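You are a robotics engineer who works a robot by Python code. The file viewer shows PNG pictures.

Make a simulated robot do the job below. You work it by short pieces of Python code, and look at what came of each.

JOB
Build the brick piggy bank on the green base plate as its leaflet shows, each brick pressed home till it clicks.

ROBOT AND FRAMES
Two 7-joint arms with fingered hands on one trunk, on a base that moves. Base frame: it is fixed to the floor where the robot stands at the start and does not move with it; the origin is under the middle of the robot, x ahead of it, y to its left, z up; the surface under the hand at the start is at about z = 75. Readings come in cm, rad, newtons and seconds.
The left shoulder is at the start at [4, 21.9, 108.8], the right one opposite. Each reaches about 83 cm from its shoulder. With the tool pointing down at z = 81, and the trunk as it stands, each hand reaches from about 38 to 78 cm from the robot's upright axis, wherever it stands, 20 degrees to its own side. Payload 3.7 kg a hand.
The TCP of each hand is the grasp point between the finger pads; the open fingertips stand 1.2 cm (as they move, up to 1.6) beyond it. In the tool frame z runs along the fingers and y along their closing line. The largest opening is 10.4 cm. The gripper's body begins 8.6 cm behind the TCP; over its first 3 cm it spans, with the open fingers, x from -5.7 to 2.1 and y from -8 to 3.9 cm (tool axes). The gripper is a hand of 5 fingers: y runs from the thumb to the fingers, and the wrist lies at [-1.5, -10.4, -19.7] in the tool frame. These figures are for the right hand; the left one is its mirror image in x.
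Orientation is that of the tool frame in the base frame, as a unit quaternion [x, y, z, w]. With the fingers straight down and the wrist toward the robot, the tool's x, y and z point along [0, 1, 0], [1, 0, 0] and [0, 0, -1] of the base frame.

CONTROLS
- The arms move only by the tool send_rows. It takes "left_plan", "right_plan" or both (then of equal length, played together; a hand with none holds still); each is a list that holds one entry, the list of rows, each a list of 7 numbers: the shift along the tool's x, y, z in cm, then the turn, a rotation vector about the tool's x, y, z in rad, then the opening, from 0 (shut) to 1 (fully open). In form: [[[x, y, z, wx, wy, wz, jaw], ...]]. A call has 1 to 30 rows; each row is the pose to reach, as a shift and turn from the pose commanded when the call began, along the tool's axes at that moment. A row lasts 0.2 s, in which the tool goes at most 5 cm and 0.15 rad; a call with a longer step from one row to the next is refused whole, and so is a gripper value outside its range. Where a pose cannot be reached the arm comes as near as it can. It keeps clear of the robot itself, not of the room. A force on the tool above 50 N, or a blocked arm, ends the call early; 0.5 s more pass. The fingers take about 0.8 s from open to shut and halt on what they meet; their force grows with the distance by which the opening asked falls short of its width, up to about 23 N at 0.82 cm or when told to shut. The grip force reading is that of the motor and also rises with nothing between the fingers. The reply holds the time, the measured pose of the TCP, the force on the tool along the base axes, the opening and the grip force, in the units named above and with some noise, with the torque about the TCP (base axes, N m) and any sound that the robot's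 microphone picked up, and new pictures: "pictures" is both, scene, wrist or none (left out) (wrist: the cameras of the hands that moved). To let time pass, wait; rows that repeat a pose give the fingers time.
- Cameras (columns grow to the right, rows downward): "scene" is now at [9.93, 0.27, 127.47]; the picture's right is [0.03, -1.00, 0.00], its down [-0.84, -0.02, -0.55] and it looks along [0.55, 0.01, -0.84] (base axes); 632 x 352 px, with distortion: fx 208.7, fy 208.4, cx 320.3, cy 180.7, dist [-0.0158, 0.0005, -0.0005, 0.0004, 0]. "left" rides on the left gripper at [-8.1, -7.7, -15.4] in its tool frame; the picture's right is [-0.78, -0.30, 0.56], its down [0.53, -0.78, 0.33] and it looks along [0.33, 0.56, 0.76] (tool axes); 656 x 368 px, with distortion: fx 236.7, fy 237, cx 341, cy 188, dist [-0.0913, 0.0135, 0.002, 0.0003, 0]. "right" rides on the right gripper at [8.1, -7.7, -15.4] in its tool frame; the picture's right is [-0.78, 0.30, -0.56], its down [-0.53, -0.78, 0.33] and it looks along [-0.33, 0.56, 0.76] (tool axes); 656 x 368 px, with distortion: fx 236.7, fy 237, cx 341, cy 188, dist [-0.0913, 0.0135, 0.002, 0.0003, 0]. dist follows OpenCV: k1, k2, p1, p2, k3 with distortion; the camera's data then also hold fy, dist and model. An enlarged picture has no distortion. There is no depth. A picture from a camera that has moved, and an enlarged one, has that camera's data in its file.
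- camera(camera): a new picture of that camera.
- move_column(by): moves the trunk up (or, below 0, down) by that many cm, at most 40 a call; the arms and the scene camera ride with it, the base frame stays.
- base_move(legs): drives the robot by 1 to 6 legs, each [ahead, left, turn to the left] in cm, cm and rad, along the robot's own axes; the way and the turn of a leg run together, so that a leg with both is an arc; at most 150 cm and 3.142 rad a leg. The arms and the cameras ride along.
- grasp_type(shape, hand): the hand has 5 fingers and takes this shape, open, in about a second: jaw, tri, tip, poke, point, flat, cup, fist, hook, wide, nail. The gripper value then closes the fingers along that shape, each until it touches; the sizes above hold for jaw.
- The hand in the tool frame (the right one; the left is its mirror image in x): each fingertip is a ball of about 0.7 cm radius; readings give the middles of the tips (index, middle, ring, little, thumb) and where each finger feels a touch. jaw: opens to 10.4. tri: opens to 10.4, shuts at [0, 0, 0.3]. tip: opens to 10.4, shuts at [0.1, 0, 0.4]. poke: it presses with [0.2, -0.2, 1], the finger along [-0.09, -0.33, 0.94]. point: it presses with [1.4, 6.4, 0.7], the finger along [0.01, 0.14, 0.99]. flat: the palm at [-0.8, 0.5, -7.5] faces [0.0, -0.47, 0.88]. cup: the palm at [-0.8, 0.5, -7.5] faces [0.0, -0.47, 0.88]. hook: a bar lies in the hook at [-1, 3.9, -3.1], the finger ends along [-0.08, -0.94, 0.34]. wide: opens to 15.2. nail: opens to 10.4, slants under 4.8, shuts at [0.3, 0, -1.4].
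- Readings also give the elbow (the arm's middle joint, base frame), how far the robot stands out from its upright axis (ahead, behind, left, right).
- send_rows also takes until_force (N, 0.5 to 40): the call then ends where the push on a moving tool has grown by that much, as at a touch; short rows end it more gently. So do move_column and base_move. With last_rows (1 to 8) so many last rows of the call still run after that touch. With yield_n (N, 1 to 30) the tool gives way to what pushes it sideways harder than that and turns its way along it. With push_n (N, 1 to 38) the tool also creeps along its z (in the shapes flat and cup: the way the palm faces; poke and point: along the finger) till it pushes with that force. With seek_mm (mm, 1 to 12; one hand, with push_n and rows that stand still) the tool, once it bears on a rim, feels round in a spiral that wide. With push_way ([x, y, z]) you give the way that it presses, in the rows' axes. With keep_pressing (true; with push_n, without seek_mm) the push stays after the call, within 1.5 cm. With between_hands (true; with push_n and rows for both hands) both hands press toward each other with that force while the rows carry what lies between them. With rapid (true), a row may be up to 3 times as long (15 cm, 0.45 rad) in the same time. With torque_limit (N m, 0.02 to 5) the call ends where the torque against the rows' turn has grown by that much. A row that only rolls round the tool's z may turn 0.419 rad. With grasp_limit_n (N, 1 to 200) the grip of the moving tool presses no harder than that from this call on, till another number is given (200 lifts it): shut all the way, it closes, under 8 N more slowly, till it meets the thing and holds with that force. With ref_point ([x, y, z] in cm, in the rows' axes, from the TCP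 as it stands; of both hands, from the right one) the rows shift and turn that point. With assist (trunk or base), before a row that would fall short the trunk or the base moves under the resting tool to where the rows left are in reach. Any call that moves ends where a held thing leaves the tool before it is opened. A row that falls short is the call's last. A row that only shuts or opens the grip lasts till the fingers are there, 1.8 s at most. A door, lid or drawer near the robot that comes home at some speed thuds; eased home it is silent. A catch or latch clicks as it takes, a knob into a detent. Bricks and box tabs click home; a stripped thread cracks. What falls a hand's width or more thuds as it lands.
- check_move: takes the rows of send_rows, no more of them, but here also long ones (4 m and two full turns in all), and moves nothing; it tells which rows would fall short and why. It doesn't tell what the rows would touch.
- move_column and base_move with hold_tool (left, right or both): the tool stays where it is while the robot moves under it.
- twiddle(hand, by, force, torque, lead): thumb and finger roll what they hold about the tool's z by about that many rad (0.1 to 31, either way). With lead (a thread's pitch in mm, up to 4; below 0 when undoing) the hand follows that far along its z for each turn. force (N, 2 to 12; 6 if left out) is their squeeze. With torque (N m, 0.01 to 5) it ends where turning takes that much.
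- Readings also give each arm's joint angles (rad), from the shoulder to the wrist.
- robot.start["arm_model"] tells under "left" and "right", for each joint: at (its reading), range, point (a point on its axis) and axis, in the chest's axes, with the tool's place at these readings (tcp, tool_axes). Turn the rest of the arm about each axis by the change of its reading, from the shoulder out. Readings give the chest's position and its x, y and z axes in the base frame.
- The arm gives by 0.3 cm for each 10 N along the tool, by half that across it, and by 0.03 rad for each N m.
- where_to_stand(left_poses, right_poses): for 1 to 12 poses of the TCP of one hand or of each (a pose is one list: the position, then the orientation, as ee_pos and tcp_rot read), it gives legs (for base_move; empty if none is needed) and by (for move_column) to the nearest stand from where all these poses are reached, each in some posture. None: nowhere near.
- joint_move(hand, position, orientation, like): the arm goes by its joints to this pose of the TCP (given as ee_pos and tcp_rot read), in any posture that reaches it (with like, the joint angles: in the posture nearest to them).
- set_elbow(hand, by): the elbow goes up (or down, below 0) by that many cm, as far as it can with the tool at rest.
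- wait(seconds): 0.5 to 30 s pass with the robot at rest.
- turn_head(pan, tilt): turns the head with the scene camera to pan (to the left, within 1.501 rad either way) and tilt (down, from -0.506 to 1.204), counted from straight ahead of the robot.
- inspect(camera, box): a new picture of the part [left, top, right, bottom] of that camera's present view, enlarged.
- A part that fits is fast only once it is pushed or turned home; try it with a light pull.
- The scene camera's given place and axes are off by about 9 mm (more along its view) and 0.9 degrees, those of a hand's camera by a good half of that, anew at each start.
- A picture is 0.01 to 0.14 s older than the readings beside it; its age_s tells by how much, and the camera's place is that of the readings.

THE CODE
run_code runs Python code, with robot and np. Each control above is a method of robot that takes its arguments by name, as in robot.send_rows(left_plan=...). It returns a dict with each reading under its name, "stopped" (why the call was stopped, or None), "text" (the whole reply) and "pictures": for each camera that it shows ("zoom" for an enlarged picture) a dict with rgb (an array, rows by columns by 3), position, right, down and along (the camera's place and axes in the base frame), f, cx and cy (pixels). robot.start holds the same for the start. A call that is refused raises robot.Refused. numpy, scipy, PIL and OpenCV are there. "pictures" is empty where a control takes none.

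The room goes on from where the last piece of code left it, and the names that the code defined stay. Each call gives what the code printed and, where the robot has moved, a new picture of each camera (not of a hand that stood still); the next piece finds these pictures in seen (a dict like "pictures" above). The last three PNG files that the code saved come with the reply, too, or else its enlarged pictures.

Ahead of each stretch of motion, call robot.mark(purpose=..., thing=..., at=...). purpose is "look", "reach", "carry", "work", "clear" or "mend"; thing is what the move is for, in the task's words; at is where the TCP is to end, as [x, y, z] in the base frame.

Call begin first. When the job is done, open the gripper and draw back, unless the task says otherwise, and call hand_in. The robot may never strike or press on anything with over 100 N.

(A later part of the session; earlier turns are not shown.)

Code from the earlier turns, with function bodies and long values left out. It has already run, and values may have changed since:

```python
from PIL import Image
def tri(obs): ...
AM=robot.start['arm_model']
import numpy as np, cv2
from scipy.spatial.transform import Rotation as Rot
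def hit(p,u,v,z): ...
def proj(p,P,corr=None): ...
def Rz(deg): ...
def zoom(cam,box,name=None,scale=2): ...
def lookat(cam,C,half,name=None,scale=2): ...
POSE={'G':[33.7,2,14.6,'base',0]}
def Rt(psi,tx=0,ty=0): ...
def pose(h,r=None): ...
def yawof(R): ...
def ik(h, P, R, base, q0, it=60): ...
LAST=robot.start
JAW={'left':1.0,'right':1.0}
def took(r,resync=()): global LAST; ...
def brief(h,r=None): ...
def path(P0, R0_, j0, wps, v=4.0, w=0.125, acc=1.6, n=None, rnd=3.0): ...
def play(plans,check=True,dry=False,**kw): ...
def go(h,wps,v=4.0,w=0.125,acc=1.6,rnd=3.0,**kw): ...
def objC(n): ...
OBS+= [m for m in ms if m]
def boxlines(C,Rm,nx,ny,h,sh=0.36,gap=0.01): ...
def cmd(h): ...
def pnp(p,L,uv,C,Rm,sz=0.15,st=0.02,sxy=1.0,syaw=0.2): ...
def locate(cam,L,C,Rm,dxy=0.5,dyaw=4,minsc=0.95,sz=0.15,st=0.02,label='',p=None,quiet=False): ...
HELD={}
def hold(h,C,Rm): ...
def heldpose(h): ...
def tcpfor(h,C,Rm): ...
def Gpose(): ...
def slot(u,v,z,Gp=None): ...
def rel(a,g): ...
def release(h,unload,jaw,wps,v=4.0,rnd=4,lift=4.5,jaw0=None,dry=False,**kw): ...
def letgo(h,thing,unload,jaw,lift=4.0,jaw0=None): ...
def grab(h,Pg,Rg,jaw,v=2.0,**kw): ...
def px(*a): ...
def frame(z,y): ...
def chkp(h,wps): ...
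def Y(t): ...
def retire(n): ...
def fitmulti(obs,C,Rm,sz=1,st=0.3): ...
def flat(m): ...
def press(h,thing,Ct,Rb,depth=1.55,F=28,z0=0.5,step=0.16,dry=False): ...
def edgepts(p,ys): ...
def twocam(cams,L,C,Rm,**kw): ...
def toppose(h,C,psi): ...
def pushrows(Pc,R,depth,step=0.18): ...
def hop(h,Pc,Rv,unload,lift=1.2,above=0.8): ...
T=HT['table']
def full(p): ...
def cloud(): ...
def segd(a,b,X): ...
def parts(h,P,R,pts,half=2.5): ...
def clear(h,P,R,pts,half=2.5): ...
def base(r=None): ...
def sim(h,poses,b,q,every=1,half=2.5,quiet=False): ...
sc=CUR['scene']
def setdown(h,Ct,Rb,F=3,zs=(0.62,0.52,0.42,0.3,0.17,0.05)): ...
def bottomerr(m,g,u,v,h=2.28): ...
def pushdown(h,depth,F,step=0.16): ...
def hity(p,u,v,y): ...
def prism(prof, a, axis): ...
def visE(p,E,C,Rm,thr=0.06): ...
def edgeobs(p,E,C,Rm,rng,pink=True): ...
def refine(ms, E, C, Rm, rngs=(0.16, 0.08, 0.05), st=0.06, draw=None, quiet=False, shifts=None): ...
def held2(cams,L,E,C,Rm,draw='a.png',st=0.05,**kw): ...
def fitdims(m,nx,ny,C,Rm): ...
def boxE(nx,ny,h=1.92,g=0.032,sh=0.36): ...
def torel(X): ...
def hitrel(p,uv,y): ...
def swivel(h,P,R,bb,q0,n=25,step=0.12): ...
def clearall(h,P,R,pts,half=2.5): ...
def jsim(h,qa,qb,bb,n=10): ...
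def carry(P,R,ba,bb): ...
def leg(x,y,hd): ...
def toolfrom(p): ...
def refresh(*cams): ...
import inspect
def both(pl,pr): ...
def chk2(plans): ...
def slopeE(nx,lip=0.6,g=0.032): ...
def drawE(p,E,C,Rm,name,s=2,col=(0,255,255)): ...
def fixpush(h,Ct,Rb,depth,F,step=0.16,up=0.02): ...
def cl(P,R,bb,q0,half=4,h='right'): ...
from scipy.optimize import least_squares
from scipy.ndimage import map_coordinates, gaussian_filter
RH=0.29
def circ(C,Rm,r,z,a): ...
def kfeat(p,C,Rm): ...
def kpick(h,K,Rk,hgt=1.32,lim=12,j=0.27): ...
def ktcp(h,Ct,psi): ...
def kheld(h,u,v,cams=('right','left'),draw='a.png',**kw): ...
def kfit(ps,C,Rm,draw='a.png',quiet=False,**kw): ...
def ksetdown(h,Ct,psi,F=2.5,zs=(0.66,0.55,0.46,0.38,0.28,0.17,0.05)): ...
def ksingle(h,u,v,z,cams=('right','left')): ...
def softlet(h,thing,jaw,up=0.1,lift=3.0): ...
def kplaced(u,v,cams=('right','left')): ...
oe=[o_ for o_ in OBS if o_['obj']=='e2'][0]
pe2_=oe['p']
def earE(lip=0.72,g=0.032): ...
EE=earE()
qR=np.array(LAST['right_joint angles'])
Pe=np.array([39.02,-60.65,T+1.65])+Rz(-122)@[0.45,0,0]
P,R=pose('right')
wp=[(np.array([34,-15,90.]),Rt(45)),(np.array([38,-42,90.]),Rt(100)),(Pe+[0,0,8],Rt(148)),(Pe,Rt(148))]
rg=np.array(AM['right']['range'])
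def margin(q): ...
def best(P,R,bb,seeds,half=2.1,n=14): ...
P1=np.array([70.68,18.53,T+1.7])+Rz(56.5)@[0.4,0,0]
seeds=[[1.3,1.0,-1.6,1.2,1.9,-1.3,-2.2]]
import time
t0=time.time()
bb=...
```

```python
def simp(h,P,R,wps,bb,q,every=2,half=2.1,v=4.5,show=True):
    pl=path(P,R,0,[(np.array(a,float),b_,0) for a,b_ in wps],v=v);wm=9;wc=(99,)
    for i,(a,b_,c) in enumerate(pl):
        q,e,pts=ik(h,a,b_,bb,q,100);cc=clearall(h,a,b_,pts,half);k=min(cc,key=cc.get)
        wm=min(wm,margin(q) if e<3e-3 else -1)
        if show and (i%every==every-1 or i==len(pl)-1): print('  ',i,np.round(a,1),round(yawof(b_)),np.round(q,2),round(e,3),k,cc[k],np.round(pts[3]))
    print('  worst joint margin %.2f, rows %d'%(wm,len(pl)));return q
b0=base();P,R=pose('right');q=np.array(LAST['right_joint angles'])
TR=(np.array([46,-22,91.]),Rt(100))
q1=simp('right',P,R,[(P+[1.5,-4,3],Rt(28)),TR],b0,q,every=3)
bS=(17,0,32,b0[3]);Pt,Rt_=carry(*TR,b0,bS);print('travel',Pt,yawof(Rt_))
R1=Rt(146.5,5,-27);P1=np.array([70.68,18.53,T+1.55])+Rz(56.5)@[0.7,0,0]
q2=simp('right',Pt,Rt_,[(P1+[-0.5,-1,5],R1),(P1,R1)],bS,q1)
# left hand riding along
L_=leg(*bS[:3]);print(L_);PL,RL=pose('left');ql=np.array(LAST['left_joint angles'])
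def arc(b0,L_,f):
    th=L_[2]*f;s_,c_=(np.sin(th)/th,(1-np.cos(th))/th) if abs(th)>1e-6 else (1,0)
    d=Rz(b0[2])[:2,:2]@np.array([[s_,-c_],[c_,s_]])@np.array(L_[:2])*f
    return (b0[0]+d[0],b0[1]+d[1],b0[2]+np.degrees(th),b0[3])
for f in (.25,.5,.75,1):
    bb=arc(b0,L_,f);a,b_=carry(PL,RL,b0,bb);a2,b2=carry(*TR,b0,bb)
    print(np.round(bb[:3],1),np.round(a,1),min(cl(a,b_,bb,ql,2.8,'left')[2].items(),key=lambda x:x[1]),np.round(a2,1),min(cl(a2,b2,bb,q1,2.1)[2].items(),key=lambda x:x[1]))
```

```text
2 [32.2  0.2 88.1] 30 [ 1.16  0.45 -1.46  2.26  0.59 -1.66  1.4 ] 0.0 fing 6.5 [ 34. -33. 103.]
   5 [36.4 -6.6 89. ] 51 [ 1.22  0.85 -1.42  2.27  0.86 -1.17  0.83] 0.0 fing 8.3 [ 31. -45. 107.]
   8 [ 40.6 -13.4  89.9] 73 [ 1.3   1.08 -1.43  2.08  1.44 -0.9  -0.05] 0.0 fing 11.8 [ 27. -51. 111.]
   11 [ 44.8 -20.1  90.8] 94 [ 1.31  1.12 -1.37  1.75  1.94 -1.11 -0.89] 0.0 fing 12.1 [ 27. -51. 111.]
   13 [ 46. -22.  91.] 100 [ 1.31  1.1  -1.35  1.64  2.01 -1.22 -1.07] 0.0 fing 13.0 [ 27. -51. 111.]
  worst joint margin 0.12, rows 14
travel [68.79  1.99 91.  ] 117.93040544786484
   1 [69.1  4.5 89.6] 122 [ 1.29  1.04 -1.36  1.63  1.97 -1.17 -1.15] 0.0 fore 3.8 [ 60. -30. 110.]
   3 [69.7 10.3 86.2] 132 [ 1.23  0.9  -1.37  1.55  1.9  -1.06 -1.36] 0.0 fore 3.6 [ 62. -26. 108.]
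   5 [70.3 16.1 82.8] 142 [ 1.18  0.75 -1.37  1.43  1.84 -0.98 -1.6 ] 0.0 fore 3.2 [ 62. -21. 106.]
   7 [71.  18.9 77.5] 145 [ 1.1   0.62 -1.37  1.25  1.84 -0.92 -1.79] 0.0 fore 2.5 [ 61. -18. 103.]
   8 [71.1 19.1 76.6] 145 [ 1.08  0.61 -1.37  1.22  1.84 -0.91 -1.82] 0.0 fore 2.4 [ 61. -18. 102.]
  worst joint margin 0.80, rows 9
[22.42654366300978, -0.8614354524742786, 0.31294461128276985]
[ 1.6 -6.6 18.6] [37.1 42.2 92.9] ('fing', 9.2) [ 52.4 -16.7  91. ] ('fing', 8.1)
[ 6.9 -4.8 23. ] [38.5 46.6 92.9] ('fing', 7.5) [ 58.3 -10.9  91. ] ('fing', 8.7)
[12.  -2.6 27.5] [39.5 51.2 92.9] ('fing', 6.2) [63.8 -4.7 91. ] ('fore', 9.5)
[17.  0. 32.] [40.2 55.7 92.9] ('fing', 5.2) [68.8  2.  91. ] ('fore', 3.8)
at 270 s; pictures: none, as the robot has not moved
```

```python
def Rl(psi,tx=0,ty=0):
    R_=Rt(psi)@Rot.from_rotvec([np.radians(tx),0,0]).as_matrix()@Rot.from_rotvec([0,np.radians(ty),0]).as_matrix();return R_
print(Rl(0,10,0)[:,2],Rl(0,0,10)[:,2])
R1=Rl(146.5,1.5,-30)
print(cl(P1,R1,bS,q2,2.1))
TR2=(np.array([66,8,88.]),Rl(150,0,-28))
q3=simp('right',P1,R1,[(P1+[-0.6,-1,4],R1),TR2],bS,cl(P1,R1,bS,q2,2.1)[0],show=True)
Pn=slot(-2.4,1.5,6.04+1.55)[0];Pf=slot(2.4,1.5,6.04+1.55)[0];Rn=Rl(196.6,1.5,-30)
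Pe=np.array([39.02,-60.65,T+1.55])+Rz(-122)@[0.7,0,0]
for X in [(-3,-11,14),(0,-12,18),(-2,-12,8)]:
    bX=(*X,b0[3]);a,b_=carry(*TR2,bS,bX);print('X',X,np.round(a,1),round(yawof(b_)))
    q4=simp('right',a,b_,[(Pn+[1.5,-4,4],Rl(190,1.5,-30)),(Pn,Rn)],bX,q3,every=4)
    q5=simp('right',Pn,Rn,[(Pn+[0,0,4],Rn),(np.array([38,-30,89]),Rl(165,0,-10)),(Pe+[0,1,6],Rl(148)),(Pe,Rl(148))],bX,q4,every=5)
    q6=simp('right',Pe,Rl(148),[(Pe+[0,2,7],Rl(144)),(Pf+[0,-5,4],Rl(24)),(Pf,Rl(16.6))],bX,q5,every=6)
```

```text
[-0.17  0.   -0.98] [ 0.    0.17 -0.98]
(array([ 1.04,  0.62, -1.31,  1.2 ,  1.92, -0.91, -1.94]), np.float64(0.0001), {'upper': 10.9, 'fore': 2.0, 'wrist': 2.7, 'palm': 5.6, 'cam': 7.5, 'fing': 8.9, 'thumb': 6.0})
   1 [70.3 17.8 80.4] 147 [ 1.09  0.71 -1.32  1.35  1.9  -0.93 -1.84] 0.0 fore 2.8 [ 61. -21. 103.]
   3 [67.4 11.2 85.6] 149 [ 1.11  0.95 -1.29  1.65  1.95 -1.   -1.76] 0.0 fore 5.8 [ 60. -28. 106.]
   5 [66.  8. 88.] 150 [ 1.12  1.06 -1.26  1.76  2.   -1.04 -1.76] 0.0 fore 7.3 [ 59. -31. 108.]
  worst joint margin 0.76, rows 6
X (-3, -11, 14) [ 46.1 -18.5  88. ] 132
   3 [ 41.5 -12.8  87.9] 151 [ 1.15  0.9  -1.29  1.75  2.02 -1.18 -1.9 ] 0.0 thumb 9.8 [ 31. -50. 107.]
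   7 [34.8 -4.3 87.7] 180 [ 1.2   0.58 -1.35  1.67  2.02 -1.38 -2.09] 0.0 fing 6.3 [ 35. -40. 105.]
   11 [30.9  2.7 83.7] -163 [ 1.18  0.28 -1.43  1.44  1.98 -1.47 -2.29] 0.0 fing 2.5 [ 36. -31. 103.]
  worst joint margin 0.54, rows 12
   4 [ 33.7 -10.   88.2] -176 [ 1.24  0.66 -1.38  1.73  2.06 -1.52 -2.07] 0.0 fing 9.6 [ 35. -43. 107.]
   9 [ 38.  -32.   88.6] 164 [ 1.25  1.18 -1.37  1.74  2.07 -1.68 -2.11] 0.0 thumb 24.9 [ 26. -56. 111.]
   14 [ 38.5 -54.   83.9] 152 [ 1.15  1.4  -1.44  1.29  1.98 -1.8  -2.55] 0.0 fore 29.0 [ 20. -60. 112.]
   18 [ 38.6 -61.2  76.6] 148 [ 1.02  1.26 -1.51  0.84  1.97 -1.74 -2.84] 0.0 fore 26.3 [ 23. -58. 109.]
  worst joint margin 0.16, rows 19
   5 [ 38.  -47.8  84.4] 121 [ 1.12  1.51 -1.44  1.52  2.18 -1.48 -1.98] 0.0 wrist 30.7 [ 17. -61. 113.]
   11 [ 36.9 -27.   85.9] 78 [ 1.14  1.44 -1.45  2.17  1.66 -0.76 -0.52] 0.0 fing 18.8 [ 19. -60. 112.]
   17 [35.8 -6.1 87.3] 35 [ 1.14  0.62 -1.43  2.27  0.62 -1.48  1.22] 0.0 fing 6.7 [ 34. -42. 104.]
   21 [35.5  4.  83.7] 17 [ 1.09  0.19 -1.49  1.91  0.46 -1.71  1.53] 0.0 fing 2.6 [ 34. -28. 100.]
  worst joint margin 0.17, rows 22
X (0, -12, 18) [ 49.5 -16.1  88. ] 136
   3 [ 42.9 -10.4  87.9] 157 [ 1.14  0.91 -1.29  1.81  2.   -1.16 -1.88] 0.0 thumb 8.0 [ 36. -48. 107.]
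   7 [33.8 -2.5 87.7] -174 [ 1.18  0.59 -1.36  1.78  1.99 -1.33 -2.03] 0.0 fing 6.0 [ 40. -39. 105.]
   10 [30.9  2.7 83.7] -163 [ 1.15  0.36 -1.43  1.6   1.95 -1.38 -2.17] 0.0 fing 2.5 [ 40. -32. 103.]
  worst joint margin 0.63, rows 11
   4 [ 33.7 -10.   88.2] -176 [ 1.21  0.76 -1.38  1.9   2.04 -1.43 -1.97] 0.0 fing 9.6 [ 39. -44. 107.]
   9 [ 38.  -32.   88.6] 164 [ 1.2   1.34 -1.36  1.93  2.09 -1.59 -2.05] 0.0 thumb 24.9 [ 28. -58. 112.]
   14 [ 38.5 -54.   83.9] 152 [ 1.08  1.61 -1.46  1.5   2.04 -1.69 -2.52] 0.0 fore 29.0 [ 21. -62. 115.]
   18 [ 38.6 -61.2  76.6] 148 [ 0.95  1.48 -1.58  1.11  2.08 -1.59 -2.79] 0.0 fore 26.3 [ 24. -60. 112.]
  worst joint margin 0.21, rows 19
   5 [ 38.  -47.8  84.4] 121 [ 1.07  1.7  -1.49  1.7   2.22 -1.37 -1.99] 0.0 wrist 30.7 [ 19. -62. 116.]
   11 [ 36.9 -27.   85.9] 78 [ 1.04  1.59 -1.42  2.33  1.55 -0.67 -0.4 ] 0.0 fing 18.8 [ 22. -61. 114.]
   17 [35.8 -6.1 87.3] 35 [ 1.05  0.62 -1.39  2.37  0.55 -1.63  1.3 ] 0.0 fing 6.7 [ 38. -40. 102.]
   21 [35.5  4.  83.7] 17 [ 1.01  0.18 -1.46  1.98  0.4  -1.84  1.58] 0.0 fing 2.6 [ 37. -27.  98.]
  worst joint margin 0.03, rows 22
X (-2, -12, 8) [ 46.  -24.6  88. ] 126
   3 [ 41.3 -16.5  87.9] 148 [ 1.16  0.85 -1.3   1.75  2.01 -1.19 -1.9 ] 0.0 thumb 11.8 [ 29. -53. 106.]
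   7 [35.2 -6.1 87.7] 177 [ 1.21  0.48 -1.36  1.63  2.01 -1.38 -2.08] 0.0 fing 6.9 [ 34. -42. 105.]
   11 [30.9  2.7 83.7] -163 [ 1.19  0.11 -1.45  1.33  1.97 -1.5  -2.32] 0.0 fing 2.5 [ 34. -31. 103.]
  worst joint margin 0.51, rows 12
   4 [ 33.7 -10.   88.2] -176 [ 1.26  0.5  -1.4   1.65  2.05 -1.54 -2.08] 0.0 fing 9.6 [ 34. -43. 106.]
   9 [ 38.  -32.   88.6] 164 [ 1.29  1.01 -1.4   1.7   2.06 -1.69 -2.08] 0.0 thumb 24.9 [ 26. -56. 110.]
   14 [ 38.5 -54.   83.9] 152 [ 1.21  1.26 -1.46  1.28  1.95 -1.82 -2.49] 0.0 fore 29.0 [ 20. -61. 111.]
   18 [ 38.6 -61.2  76.6] 148 [ 1.09  1.14 -1.51  0.85  1.91 -1.76 -2.78] 0.0 fore 26.3 [ 22. -59. 108.]
  worst joint margin 0.16, rows 19
   5 [ 38.  -47.8  84.4] 121 [ 1.17  1.36 -1.43  1.51  2.13 -1.5  -1.91] 0.0 wrist 30.7 [ 17. -62. 112.]
   11 [ 36.9 -27.   85.9] 78 [ 1.21  1.27 -1.5   2.14  1.61 -0.8  -0.46] 0.0 fing 18.8 [ 20. -61. 111.]
   17 [35.8 -6.1 87.3] 35 [ 1.18  0.47 -1.48  2.19  0.64 -1.47  1.21] 0.0 fing 6.7 [ 33. -42. 104.]
   21 [35.5  4.  83.7] 17 [ 1.11  0.05 -1.54  1.82  0.48 -1.67  1.51] 0.0 fing 2.6 [ 33. -29. 101.]
  worst joint margin 0.18, rows 22
at 270 s; pictures: none, as the robot has not moved
```

```python
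retire('G')
robot.mark(purpose='reach',thing='pink 1x2 slope brick (ear)',at=[float(v) for v in P1])
P,R=pose('right')
pl=path(P,R,JAW['right'],[(P+[1.5,-4,3],Rt(28),0.3),(*TR,0.32)],v=4.5,w=0.14)
c_=chk2({'right':pl});print(c_,len(pl))
if 'every row' in c_:
    r=play({'right':pl});print(LAST['right_joint angles'],LAST['right_elbow'])
    refresh('scene','left')
    z=zoom('scene',[500,200,632,352],'a.png',2);ZD=z
    z=lookat('scene',Gpose()[0]+[0,0,3],6,'b.png')
```

```text
every row is in reach 12
t 273.3 right [ 46.04 -22.04  91.04] yaw 100.2 z-axis [ 0.  0. -1.] F [0.1, -0.4, 0.3] T [-0.01, 0.03, -0.04] w 2.84 grip 0.1 stop None {"right joints allow a turn about the tool's z of": [3.491, -2.269]}
[1.276, 1.1, -1.302, 1.651, 1.991, -1.232, -1.065] [26.61, -51.45, 110.73]
at 273 s; pictures: scene, right, a.png, b.png
```

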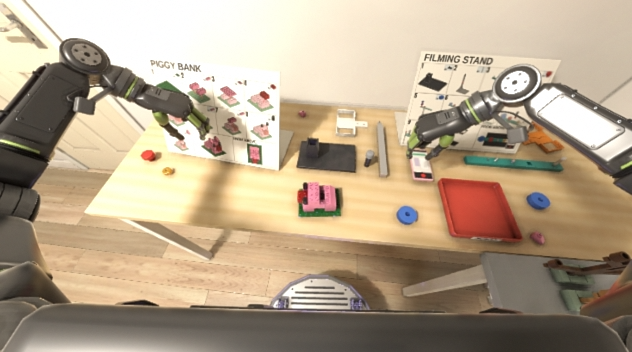

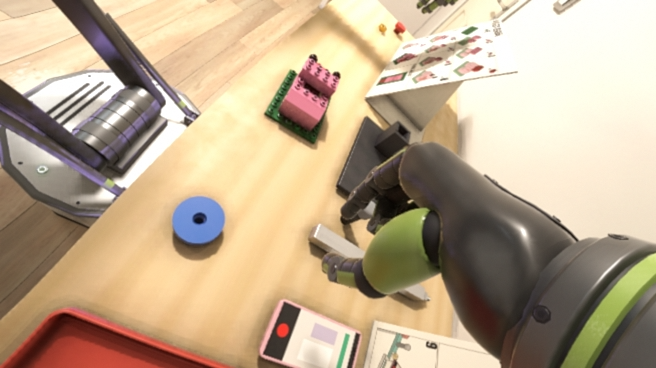

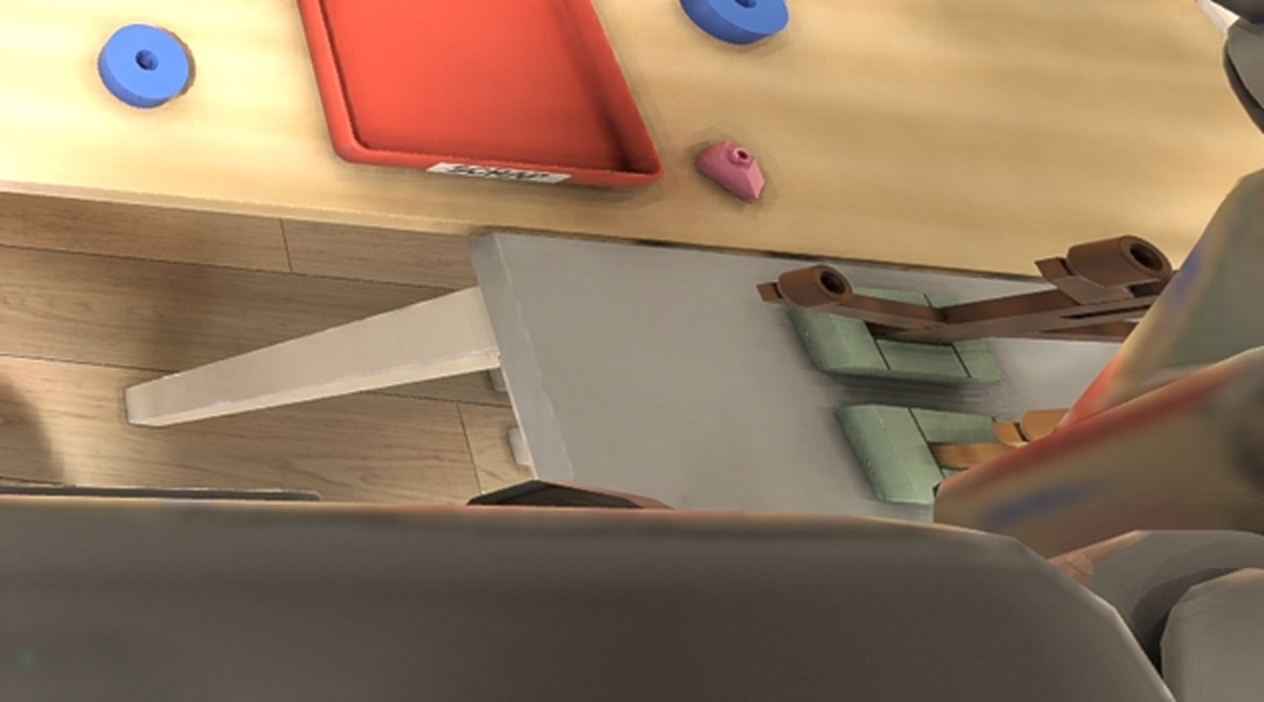

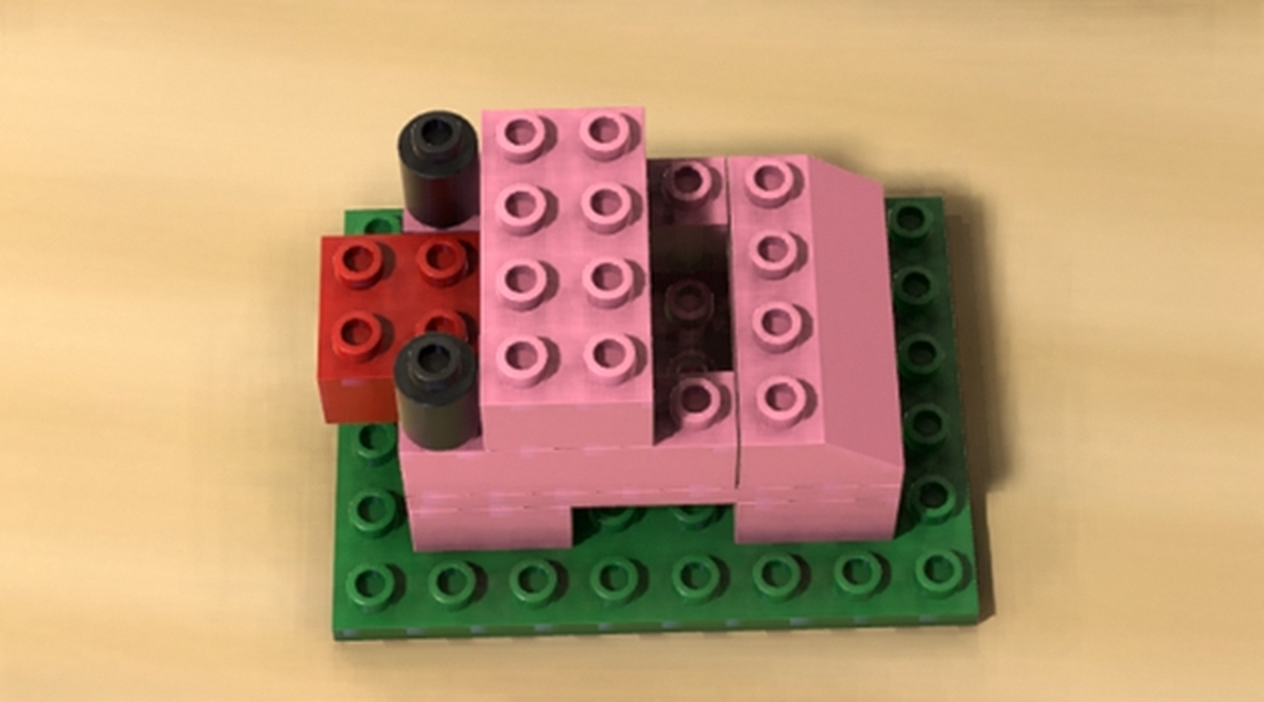

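```python
im=Image.fromarray(sc['rgb']).crop((500,140,632,250)).resize((1188,990),Image.BICUBIC);im.save('a.png')
print(sc.keys())
for nm,uv in [('cup1',(826,282)),('cup2',(1142,256)),('base',(930,345))]:
    print(nm,[np.round(hit(ZD,*px(*uv),z_),1) for z_ in (75,80,85,90,95)])
print('tray corner',[np.round(hit(ZD,*px(661,176),z_),1) for z_ in (76,77,78)],[np.round(hit(pe2_,*px(283,530),z_),1) for z_ in (76,77,78)])
print('side table corner',[np.round(hit(ZD,*px(493,234),z_),1) for z_ in (65,70,75)])
```

```text
dict_keys(['position', 'right', 'down', 'along', 'f', 'cx', 'cy', 'fy', 'dist', 'model', 'age_s', 'rgb', 'cam'])
cup1 [array([ 33. , -65.5,  75. ]), array([ 30.7, -60.4,  80. ]), array([ 28.3, -55.3,  85. ]), array([ 26. , -50.2,  90. ]), array([ 23.6, -45.1,  95. ])]
cup2 [array([ 39.8, -84.9,  75. ]), array([ 36.9, -78.2,  80. ]), array([ 34. , -71.4,  85. ]), array([ 31.1, -64.7,  90. ]), array([ 28.1, -57.9,  95. ])]
base [array([ 30.7, -70.2,  75. ]), array([ 28.5, -64.7,  80. ]), array([ 26.4, -59.2,  85. ]), array([ 24.2, -53.7,  90. ]), array([ 22.1, -48.2,  95. ])]
tray corner [array([ 37. , -56.5,  76. ]), array([ 36.4, -55.6,  77. ]), array([ 35.9, -54.8,  78. ])] [array([ 37., -57.,  76.]), array([ 36.5, -55.9,  77. ]), array([ 36. , -54.8,  78. ])]
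side table corner [array([ 35.1, -53.3,  65. ]), array([ 32.9, -49.8,  70. ]), array([ 30.7, -46.4,  75. ])]
at 273 s; pictures: a.png
```

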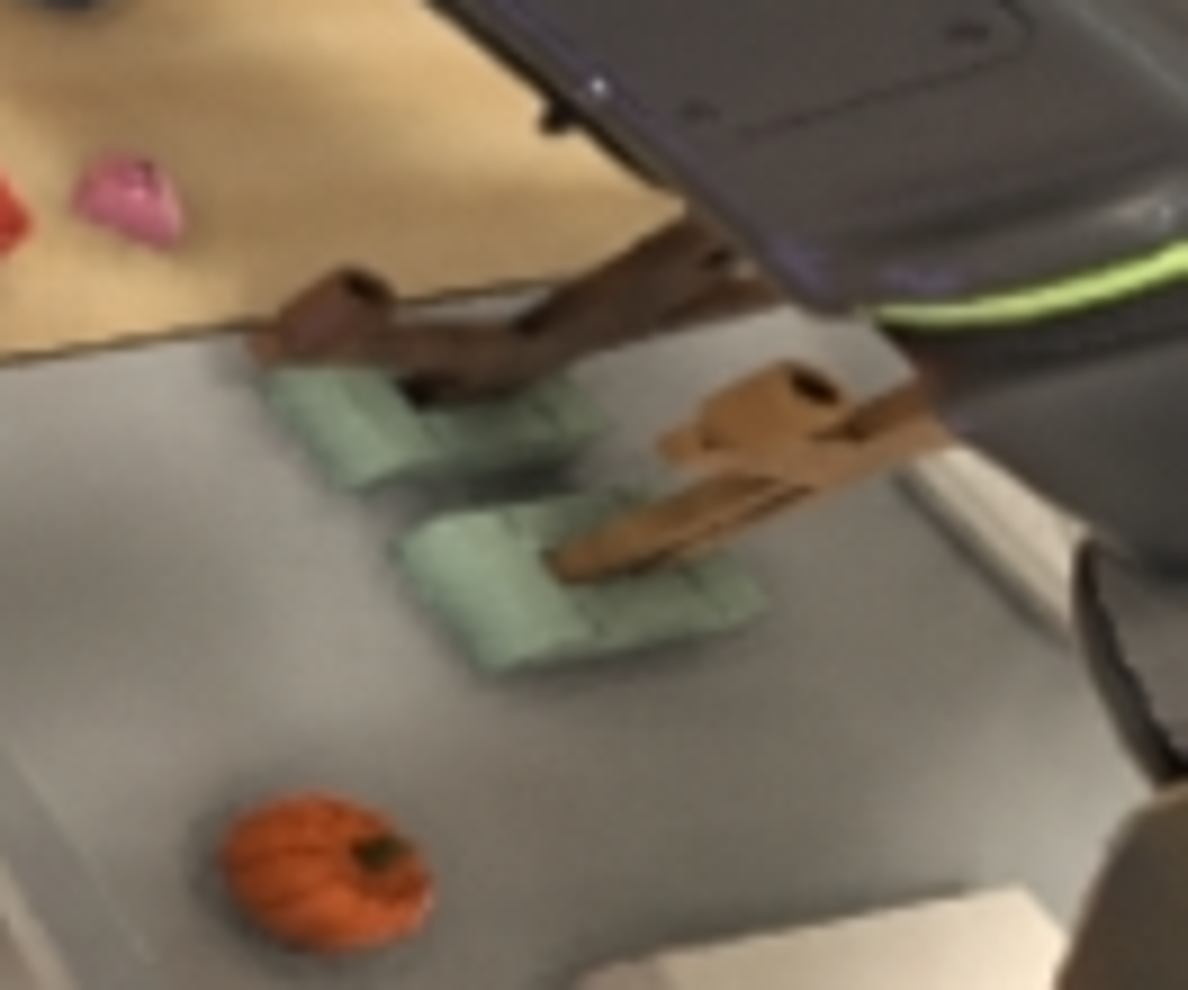

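```python
print(tri([(ZD,*px(826,282)),(sc,540.4,171.7)]))
print(tri([(ZD,*px(741,156)),(sc,515.6,158.1)]))
r=robot.base_move(legs=[leg(17,0,32)]);took(r)
print(r['stopped'],base());brief('right');print(pose('left')[0])
refresh('right','scene')
ZE=[lookat(c_,[70.9,19,76.8],2.6) for c_ in ('right','scene')]
for z,n_ in zip(ZE,('a.png','b.png')):
    if z: drawE(z,EE,np.array([70.68,18.53,T+2.28]),Rz(56.5+90),n_,s=1.5)
```

```text
(array([ 27.84, -54.38,  85.96]), [array([0.7, 0.4]), array([-0.3, -0.1])])
(array([ 38.39, -59.52,  78.31]), [array([-0.7, -0.4]), array([0.3, 0.1])])
None (16.6, -0.05, np.float64(31.964085458065703), 114.8)
t 275.3 right [68.31  2.06 91.17] yaw 118.0 z-axis [ 0.01  0.01 -1.  ] F [-0.9, 0.6, 0.3] T [0.02, 0.05, -0.02] w 2.84 grip 0.1 stop None {}
[39.76 55.88 92.97]
at 275 s; pictures: scene, right, left, a.png, b.png
```

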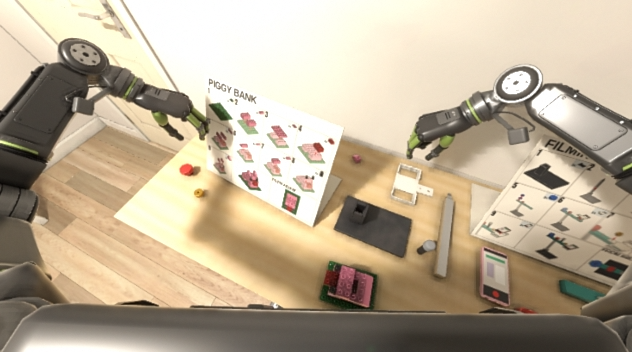

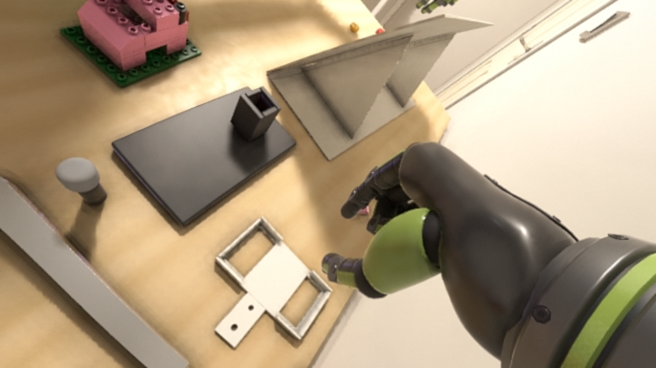

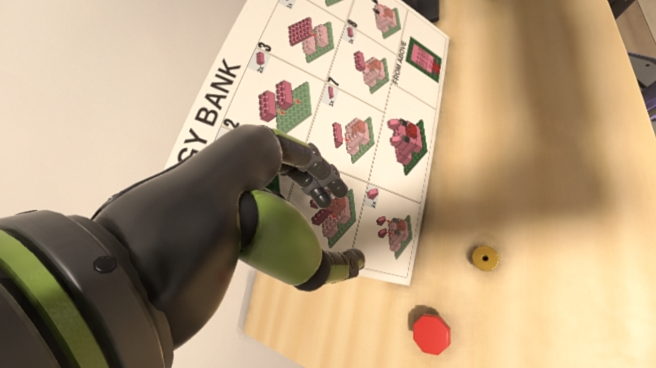

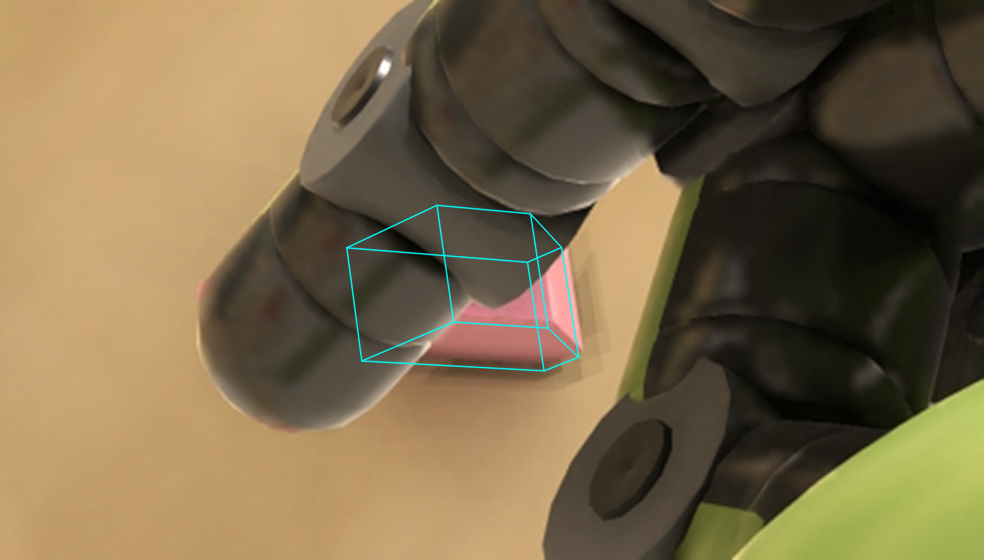

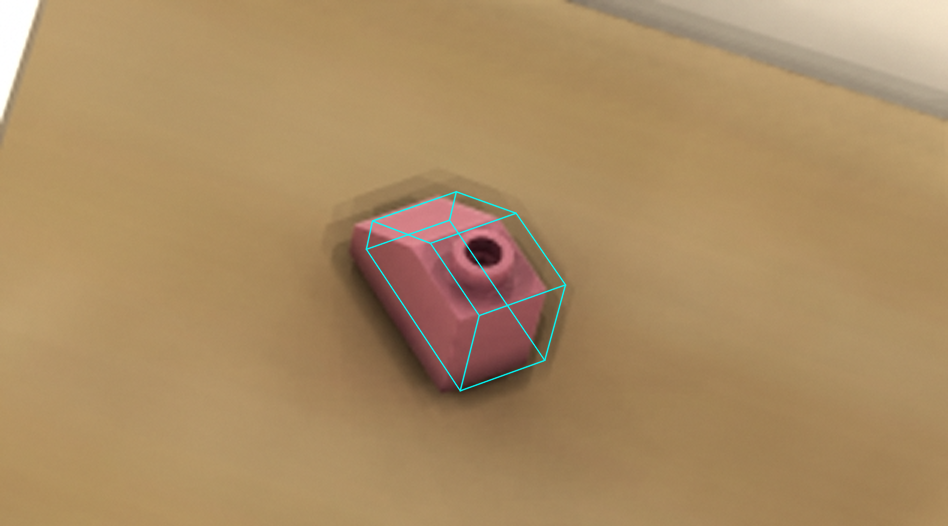

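```python
S1=np.array([70.62,18.62,T+2.28]);P1=np.array([S1[0],S1[1],T+1.25])+Rz(56.5)@[0.7,0,0]-R1[:,2]*0.3
Ph=P1-R1[:,2]*3.0
bb=base();q=np.array(LAST['right_joint angles'])
pl=path(*pose('right'),JAW['right'],[(Ph+[-0.5,-1.5,2.5],R1,0.34),(Ph,R1,0.34)],v=3.2,w=0.12,rnd=2)
c_=chk2({'right':pl});print(c_,len(pl));worst=9
for a,b_,c in pl:
    q,e,pts=ik('right',a,b_,bb,q,100);cc=clearall('right',a,b_,pts,2.3);worst=min(worst,min(cc.values()));print(np.round(a,1),min(cc.items(),key=lambda x:x[1]))
if 'every row' in c_ and worst>1.8:
    r=play({'right':pl});print(LAST['right_joint angles'],LAST['right_elbow'])
    refresh('right','scene')
    ZE=[lookat(c_,[70.9,19,76.6],2.4) for c_ in ('right','scene')]
    for z,n_ in zip(ZE,('a.png','b.png')):
        if z: drawE(z,EE,S1,Rz(56.5+90),n_,s=1.5)
```

```text
every row is in reach 9
[68.4  2.7 90.7] ('fore', 4.4)
[68.6  4.4 89.6] ('fore', 4.5)
[68.8  6.8 88. ] ('fore', 4.5)
[69.   9.2 86.4] ('fore', 4.5)
[69.2 11.5 84.9] ('fore', 4.4)
[69.3 13.9 83.3] ('fore', 4.2)
[69.6 16.2 81.6] ('fore', 3.9)
[69.9 17.5 79.8] ('fore', 3.4)
[70.  17.9 79.2] ('fore', 3.2)
t 277.4 right [70.09 18.04 79.1 ] yaw 146.6 z-axis [ 0.29  0.4  -0.87] F [-0.4, 0.0, -0.4] T [-0.01, 0.0, -0.02] w 3.08 grip 0.0 stop None {"right joints allow a turn about the tool's z of": [0.873, -3.142]}
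[1.037, 0.689, -1.271, 1.332, 1.869, -0.935, -1.852] [60.34, -20.42, 102.1]
at 277 s; pictures: scene, right, a.png, b.png
```

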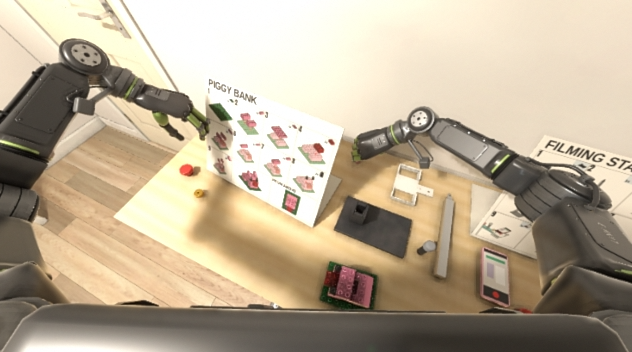

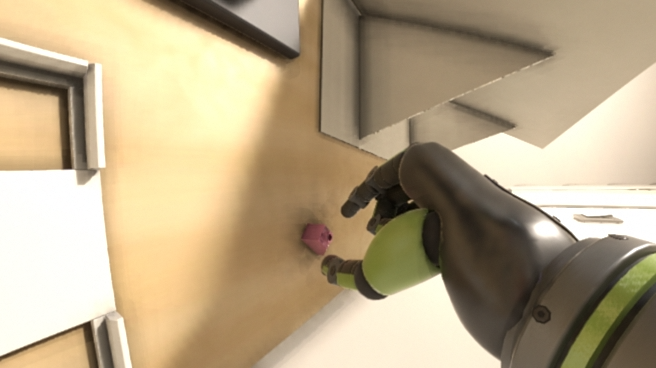

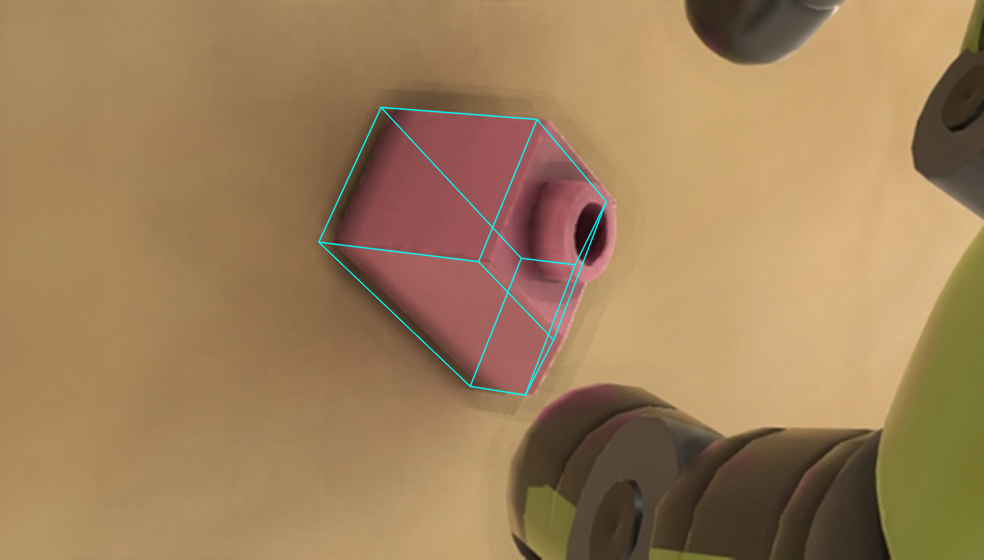

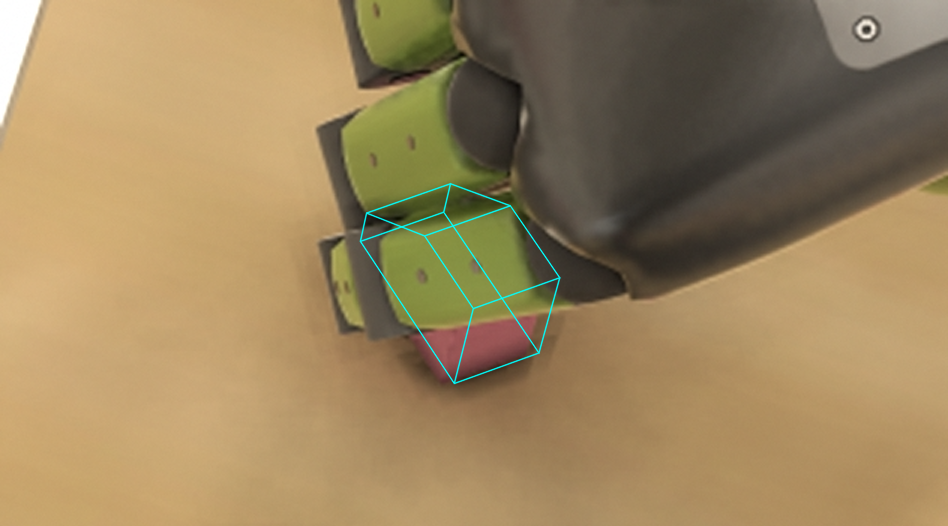

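```python
def efit1(ps,E,C,Rm,x0=None,shifts=None,tilt=0.03,yaw=0.1,zs=None,rngs=(0.25,0.12,0.06,0.04),draw=None,quiet=True):
    C0=np.array(C,float);x=np.zeros(6) if x0 is None else np.array(x0,float);shifts=shifts or [np.zeros(3)]*len(ps)
    IM=[np.stack([gaussian_filter(p['rgb'][...,k].astype(float),0.7) for k in range(3)]) for p in ps]
    def get(x): return C0+x[:3],Rot.from_rotvec(x[3:]).as_matrix()@Rm
    def pink(c): return (c[0]>c[1]*1.22+8)&(c[2]>c[1]*0.97)
    for rg in rngs:
        Cc,Rc=get(x);D=[]
        for i,p in enumerate(ps):
            o=np.array(p['position']);Ci=Cc+shifts[i];sc=p['f']/np.linalg.norm(o-Ci);vd=Rc.T@(o-Ci);vd/=np.linalg.norm(vd);ce=proj(p,(Ci+Rc@[0,-.6,-1.4])[None])[0]
            stud=cv2.convexHull(np.r_[proj(p,circ(Ci,Rc,.55,0.03,np.linspace(0,6.28,20))),proj(p,circ(Ci,Rc,.55,-.36,np.linspace(0,6.28,20)))].astype(np.float32))
            items=[]
            for a,b,n1,n2 in E:
                v1,v2=np.dot(n1,vd),np.dot(n2,vd)
                if max(v1,v2)<0.06: continue
                n=max(3,int(np.linalg.norm(b-a)/0.09));X=a+(b-a)*np.linspace(.1,.9,n)[:,None];items.append((X,np.tile((b-a)*.01,(n,1)),'s' if min(v1,v2)<0.06 else 'c'))
            a=np.radians(np.arange(0,360,15));items.append((np.c_[RH*np.cos(a),RH*np.sin(a),0*a],np.c_[-np.sin(a),np.cos(a),0*a]*.01,'h'))
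            for X,dX,kind in items:
                uv=proj(p,Ci+X@Rc.T);t=proj(p,Ci+(X+dX)@Rc.T)-uv;t/=np.linalg.norm(t,axis=1)[:,None];n=np.c_[t[:,1],-t[:,0]]
                n*=np.sign(((uv-(ce if kind!='h' else proj(p,Ci[None])[0]))*n).sum(1))[:,None]
                rr=rg if kind!='h' else min(rg,.09);s=np.arange(-rr*sc-3,rr*sc+3.1,.25);pts=uv[:,None]+s[None,:,None]*n[:,None]
                I=np.stack([map_coordinates(IM[i][k],[pts[...,1],pts[...,0]],order=1,mode='nearest') for k in range(3)]);G_=np.gradient(I,axis=2)*4
                g_=np.sqrt((G_**2).sum(0)) if kind!='h' else G_[0]
                j=g_[:,12:-12].argmax(1)+12;ix=np.arange(len(j));ok=(j>12)&(j<len(s)-13)&(g_[ix,j]>(4 if kind=='c' else 7))
                if kind!='h':
                    ok&=pink(I[:,ix,j-12])&np.array([cv2.pointPolygonTest(stud,(float(u),float(v)),False)<0 for u,v in uv])
                    if kind=='c': ok&=pink(I[:,ix,np.minimum(j+12,len(s)-1)])
                if ok.sum(): D.append((i,X[ok],(uv+s[j][:,None]*n)[ok],n[ok],sc))
        def res(x):
            Cc,Rc=get(x)
            return np.r_[np.concatenate([((proj(ps[i],Cc+shifts[i]+X@Rc.T)-q)*n).sum(1)/sc/0.015 for i,X,q,n,sc in D]),x[3:5]/tilt*2,x[5]/yaw*2,(x[2]/zs*2 if zs else 0)]
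        o=least_squares(res,x,loss='cauchy' if rg<0.1 else 'soft_l1');x=o.x
    Cc,Rc=get(x);efit1.score=float(np.exp(-(o.fun[:-4]*.015/.02)**2).sum());efit1.x=x
    if not quiet: print('efit',Cc,'axis',np.round(Rc[:,2],3),'slope dir %.1f'%np.degrees(np.arctan2(-Rc[1,1],-Rc[0,1])),'n',[sum(len(d[1]) for d in D if d[0]==i) for i in range(len(ps))],'score %.0f'%efit1.score)
    if draw:
        ims=[]
        for i,p in enumerate(ps):
            s=1.5;im=cv2.resize(p['rgb'],None,fx=s,fy=s,interpolation=cv2.INTER_CUBIC);Ci=Cc+shifts[i];vd=Rc.T@(np.array(p['position'])-Ci)
            for a,b,n1,n2 in E:
                if max(np.dot(n1,vd),np.dot(n2,vd))>0:
                    uv=(proj(p,Ci+np.array([a,b])@Rc.T)+.5)*s-.5;cv2.polylines(im,[np.int32(uv*16)],False,(0,255,255),1,cv2.LINE_AA,4)
            uv=(proj(p,circ(Ci,Rc,RH,0,np.linspace(0,6.2832,40)))+.5)*s-.5;cv2.polylines(im,[np.int32(uv*16)],True,(0,255,255),1,cv2.LINE_AA,4)
            for d in D:
                if d[0]==i:
                    for q in d[2]: cv2.circle(im,tuple(int(v) for v in (q+.5)*s),1,(255,255,0),-1)
            ims.append(im)
        w=min(im.shape[1] for im in ims);Image.fromarray(np.vstack([im[:,:w] for im in ims])).save(draw)
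    return Cc,Rc
def efit(ps,C,Rm,draw='a.png',n=8,**kw):
    rs=np.random.RandomState(0);efit1(ps,EE,C,Rm,**kw);best=(efit1.score,efit1.x)
    for k in range(n):
        x0=best[1]+np.r_[rs.randn(2)*.07,0 if kw.get('zs') and kw['zs']<.02 else rs.randn()*.05,rs.randn(2)*min(.02,kw.get('tilt',.03)),rs.randn()*.03]
        try: efit1(ps,EE,C,Rm,x0=x0,rngs=(0.12,0.06,0.04),**kw)
        except Exception: continue
        if efit1.score>best[0]: best=(efit1.score,efit1.x)
    return efit1(ps,EE,C,Rm,x0=best[1],rngs=(0.04,),draw=draw,quiet=False,**kw)
Ec,Er=efit([ZE[0]],S1,Rz(146.5),tilt=0.001,zs=0.001)
Ec2,Er2=efit([ZE[0]],Ec,Er,tilt=0.001,zs=None,draw=None)
```

```text
efit [70.63 18.81 77.34] axis [ 0. -0.  1.] slope dir 56.7 n [96] score 62
efit [70.62 18.63 77.49] axis [ 0. -0.  1.] slope dir 56.3 n [106] score 75
at 277 s; pictures: a.png
```

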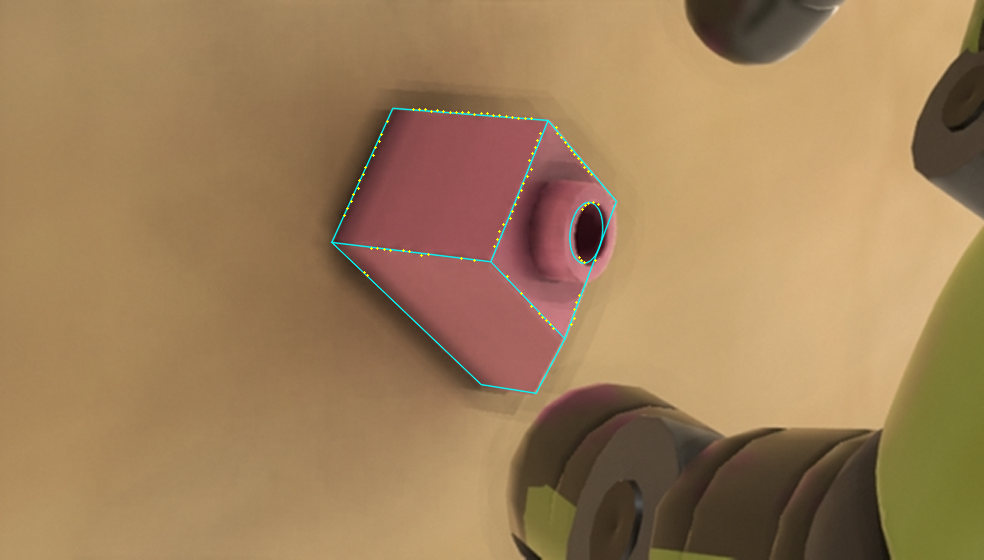

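```python
exec(inspect.getsource(efit1).replace("c[2]>c[1]*0.97","c[2]>c[1]*0.84"))
def eargrip(Ec,Er,Rg,h=1.28,ly=-0.65):
    return np.array(Ec)+Er@[0,ly,h-2.28]-Rg@[0.1,-0.14,0.3]
Em=np.array([70.63,18.76,77.38]);R1=Rl(146.5,1.0,-30);Pg=eargrip(Em,Rz(146.5),R1)
r=go('right',[(Pg-R1[:,2]*0.3,R1,0.3)],v=1.8)
refresh('right');z=lookat('right',[70.9,19,76.6],2.4)
Ec,Er=efit([z],Em,Rz(146.5),tilt=0.001,zs=0.08)
Pg=eargrip(Ec,Er,R1);P,R=pose('right');print('tool error',R.T@(P-Pg),LAST['right_fingertips'])
```

```text
t 278.6 right [70.96 19.18 77.04] yaw 146.5 z-axis [ 0.29  0.42 -0.86] F [0.0, 0.4, 0.6] T [0.01, 0.02, 0.02] w 2.84 grip 0.0 stop None {"right joints allow a turn about the tool's z of": [0.873, -3.142]}
efit [70.62 18.88 77.38] axis [0. 0. 1.] slope dir 56.0 n [171] score 143
tool error [-0.07 -0.16 -0.45] [[0.02, 2.28, 0.47], [-0.91, -0.34, -4.71], [-2.48, -0.73, -5.57], [-3.66, -0.71, -6.27], [0.11, -2.49, 0.34]]
at 279 s; pictures: scene, right, a.png
```

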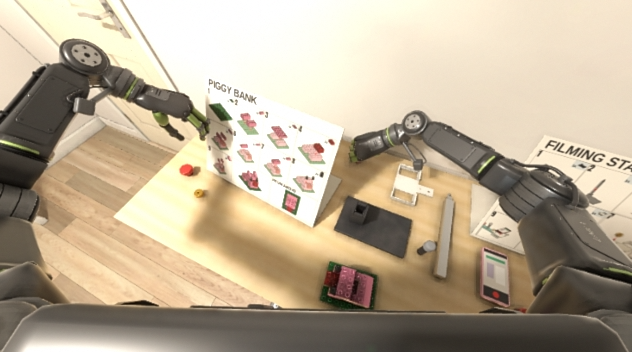

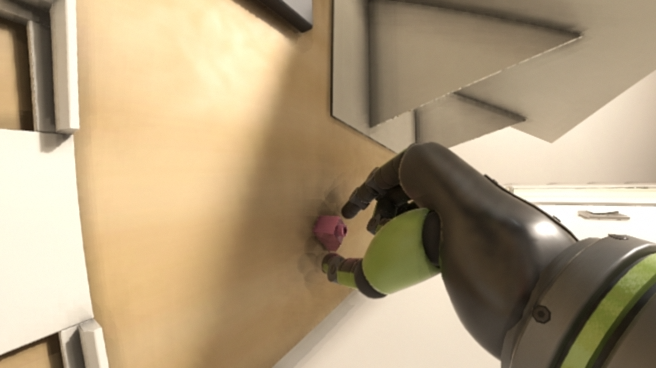

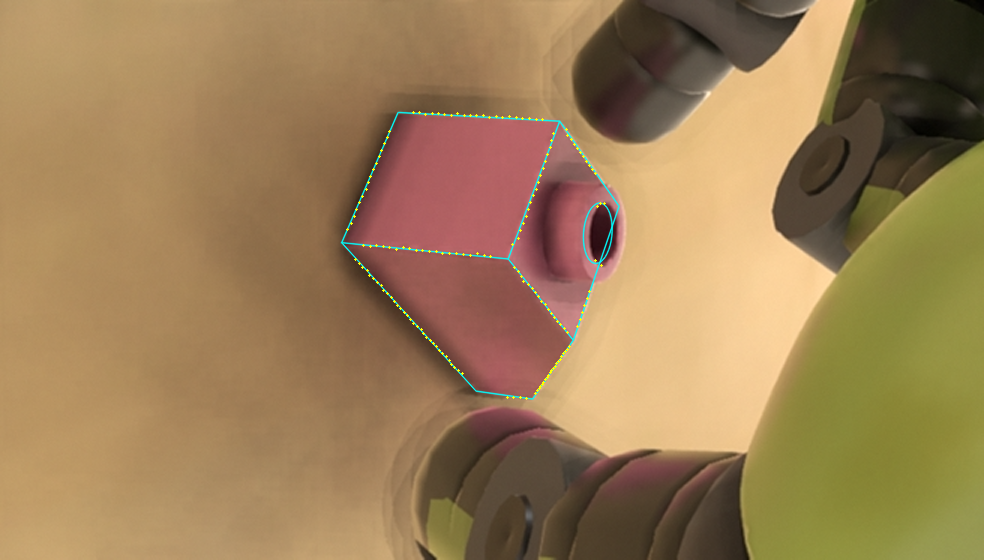

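```python
r=play({'right':[((P+Pg)/2,R1,JAW['right']),(Pg,R1,JAW['right']),(Pg,R1,0.0)]},grasp_limit_n=15)
refresh('right');z=lookat('right',[70.9,19,76.6],2.4)
Ec,Er=efit([z],Ec+R1[:,1]*-0.05,Er,tilt=0.03,zs=0.08)
hold('right',Ec,Er);print(HELD['right'],LAST['right_fingertips'])
P,R=pose('right');print([np.round(Er.T@(P+R@np.array(t)-Ec)+[0,0,2.28],2) for t in (LAST['right_fingertips'][0],LAST['right_fingertips'][4])])
```

```text
t 280.7 right [70.81 19.49 76.58] yaw 146.6 z-axis [ 0.29  0.41 -0.87] F [0.2, 0.4, 0.2] T [0.01, 0.0, 0.01] w 0.86 grip 14.9 stop None {'right_touch': [[0.11, 0.61, 0.42], None, None, None, [-0.07, -0.92, 0.3]], "right joints allow a turn about the tool's z of": [0.873, -3.142]}
efit [70.72 18.83 77.39] axis [-0.07  0.04  1.  ] slope dir 60.3 n [140] score 117
(array([ 0.14, -0.24, -1.04]), array([[ 0.09,  0.87, -0.49],
       [ 1.  , -0.07,  0.06],
       [ 0.02, -0.5 , -0.87]])) [[0.18, 1.0, 0.41], [-0.9, -0.29, -5.41], [-2.48, -0.71, -6.11], [-3.57, -0.79, -6.76], [-0.08, -1.51, 0.2]]
[array([ 1.27, -0.77,  1.08]), array([-1.26, -0.72,  1.24])]
at 281 s; pictures: scene, right, a.png
```

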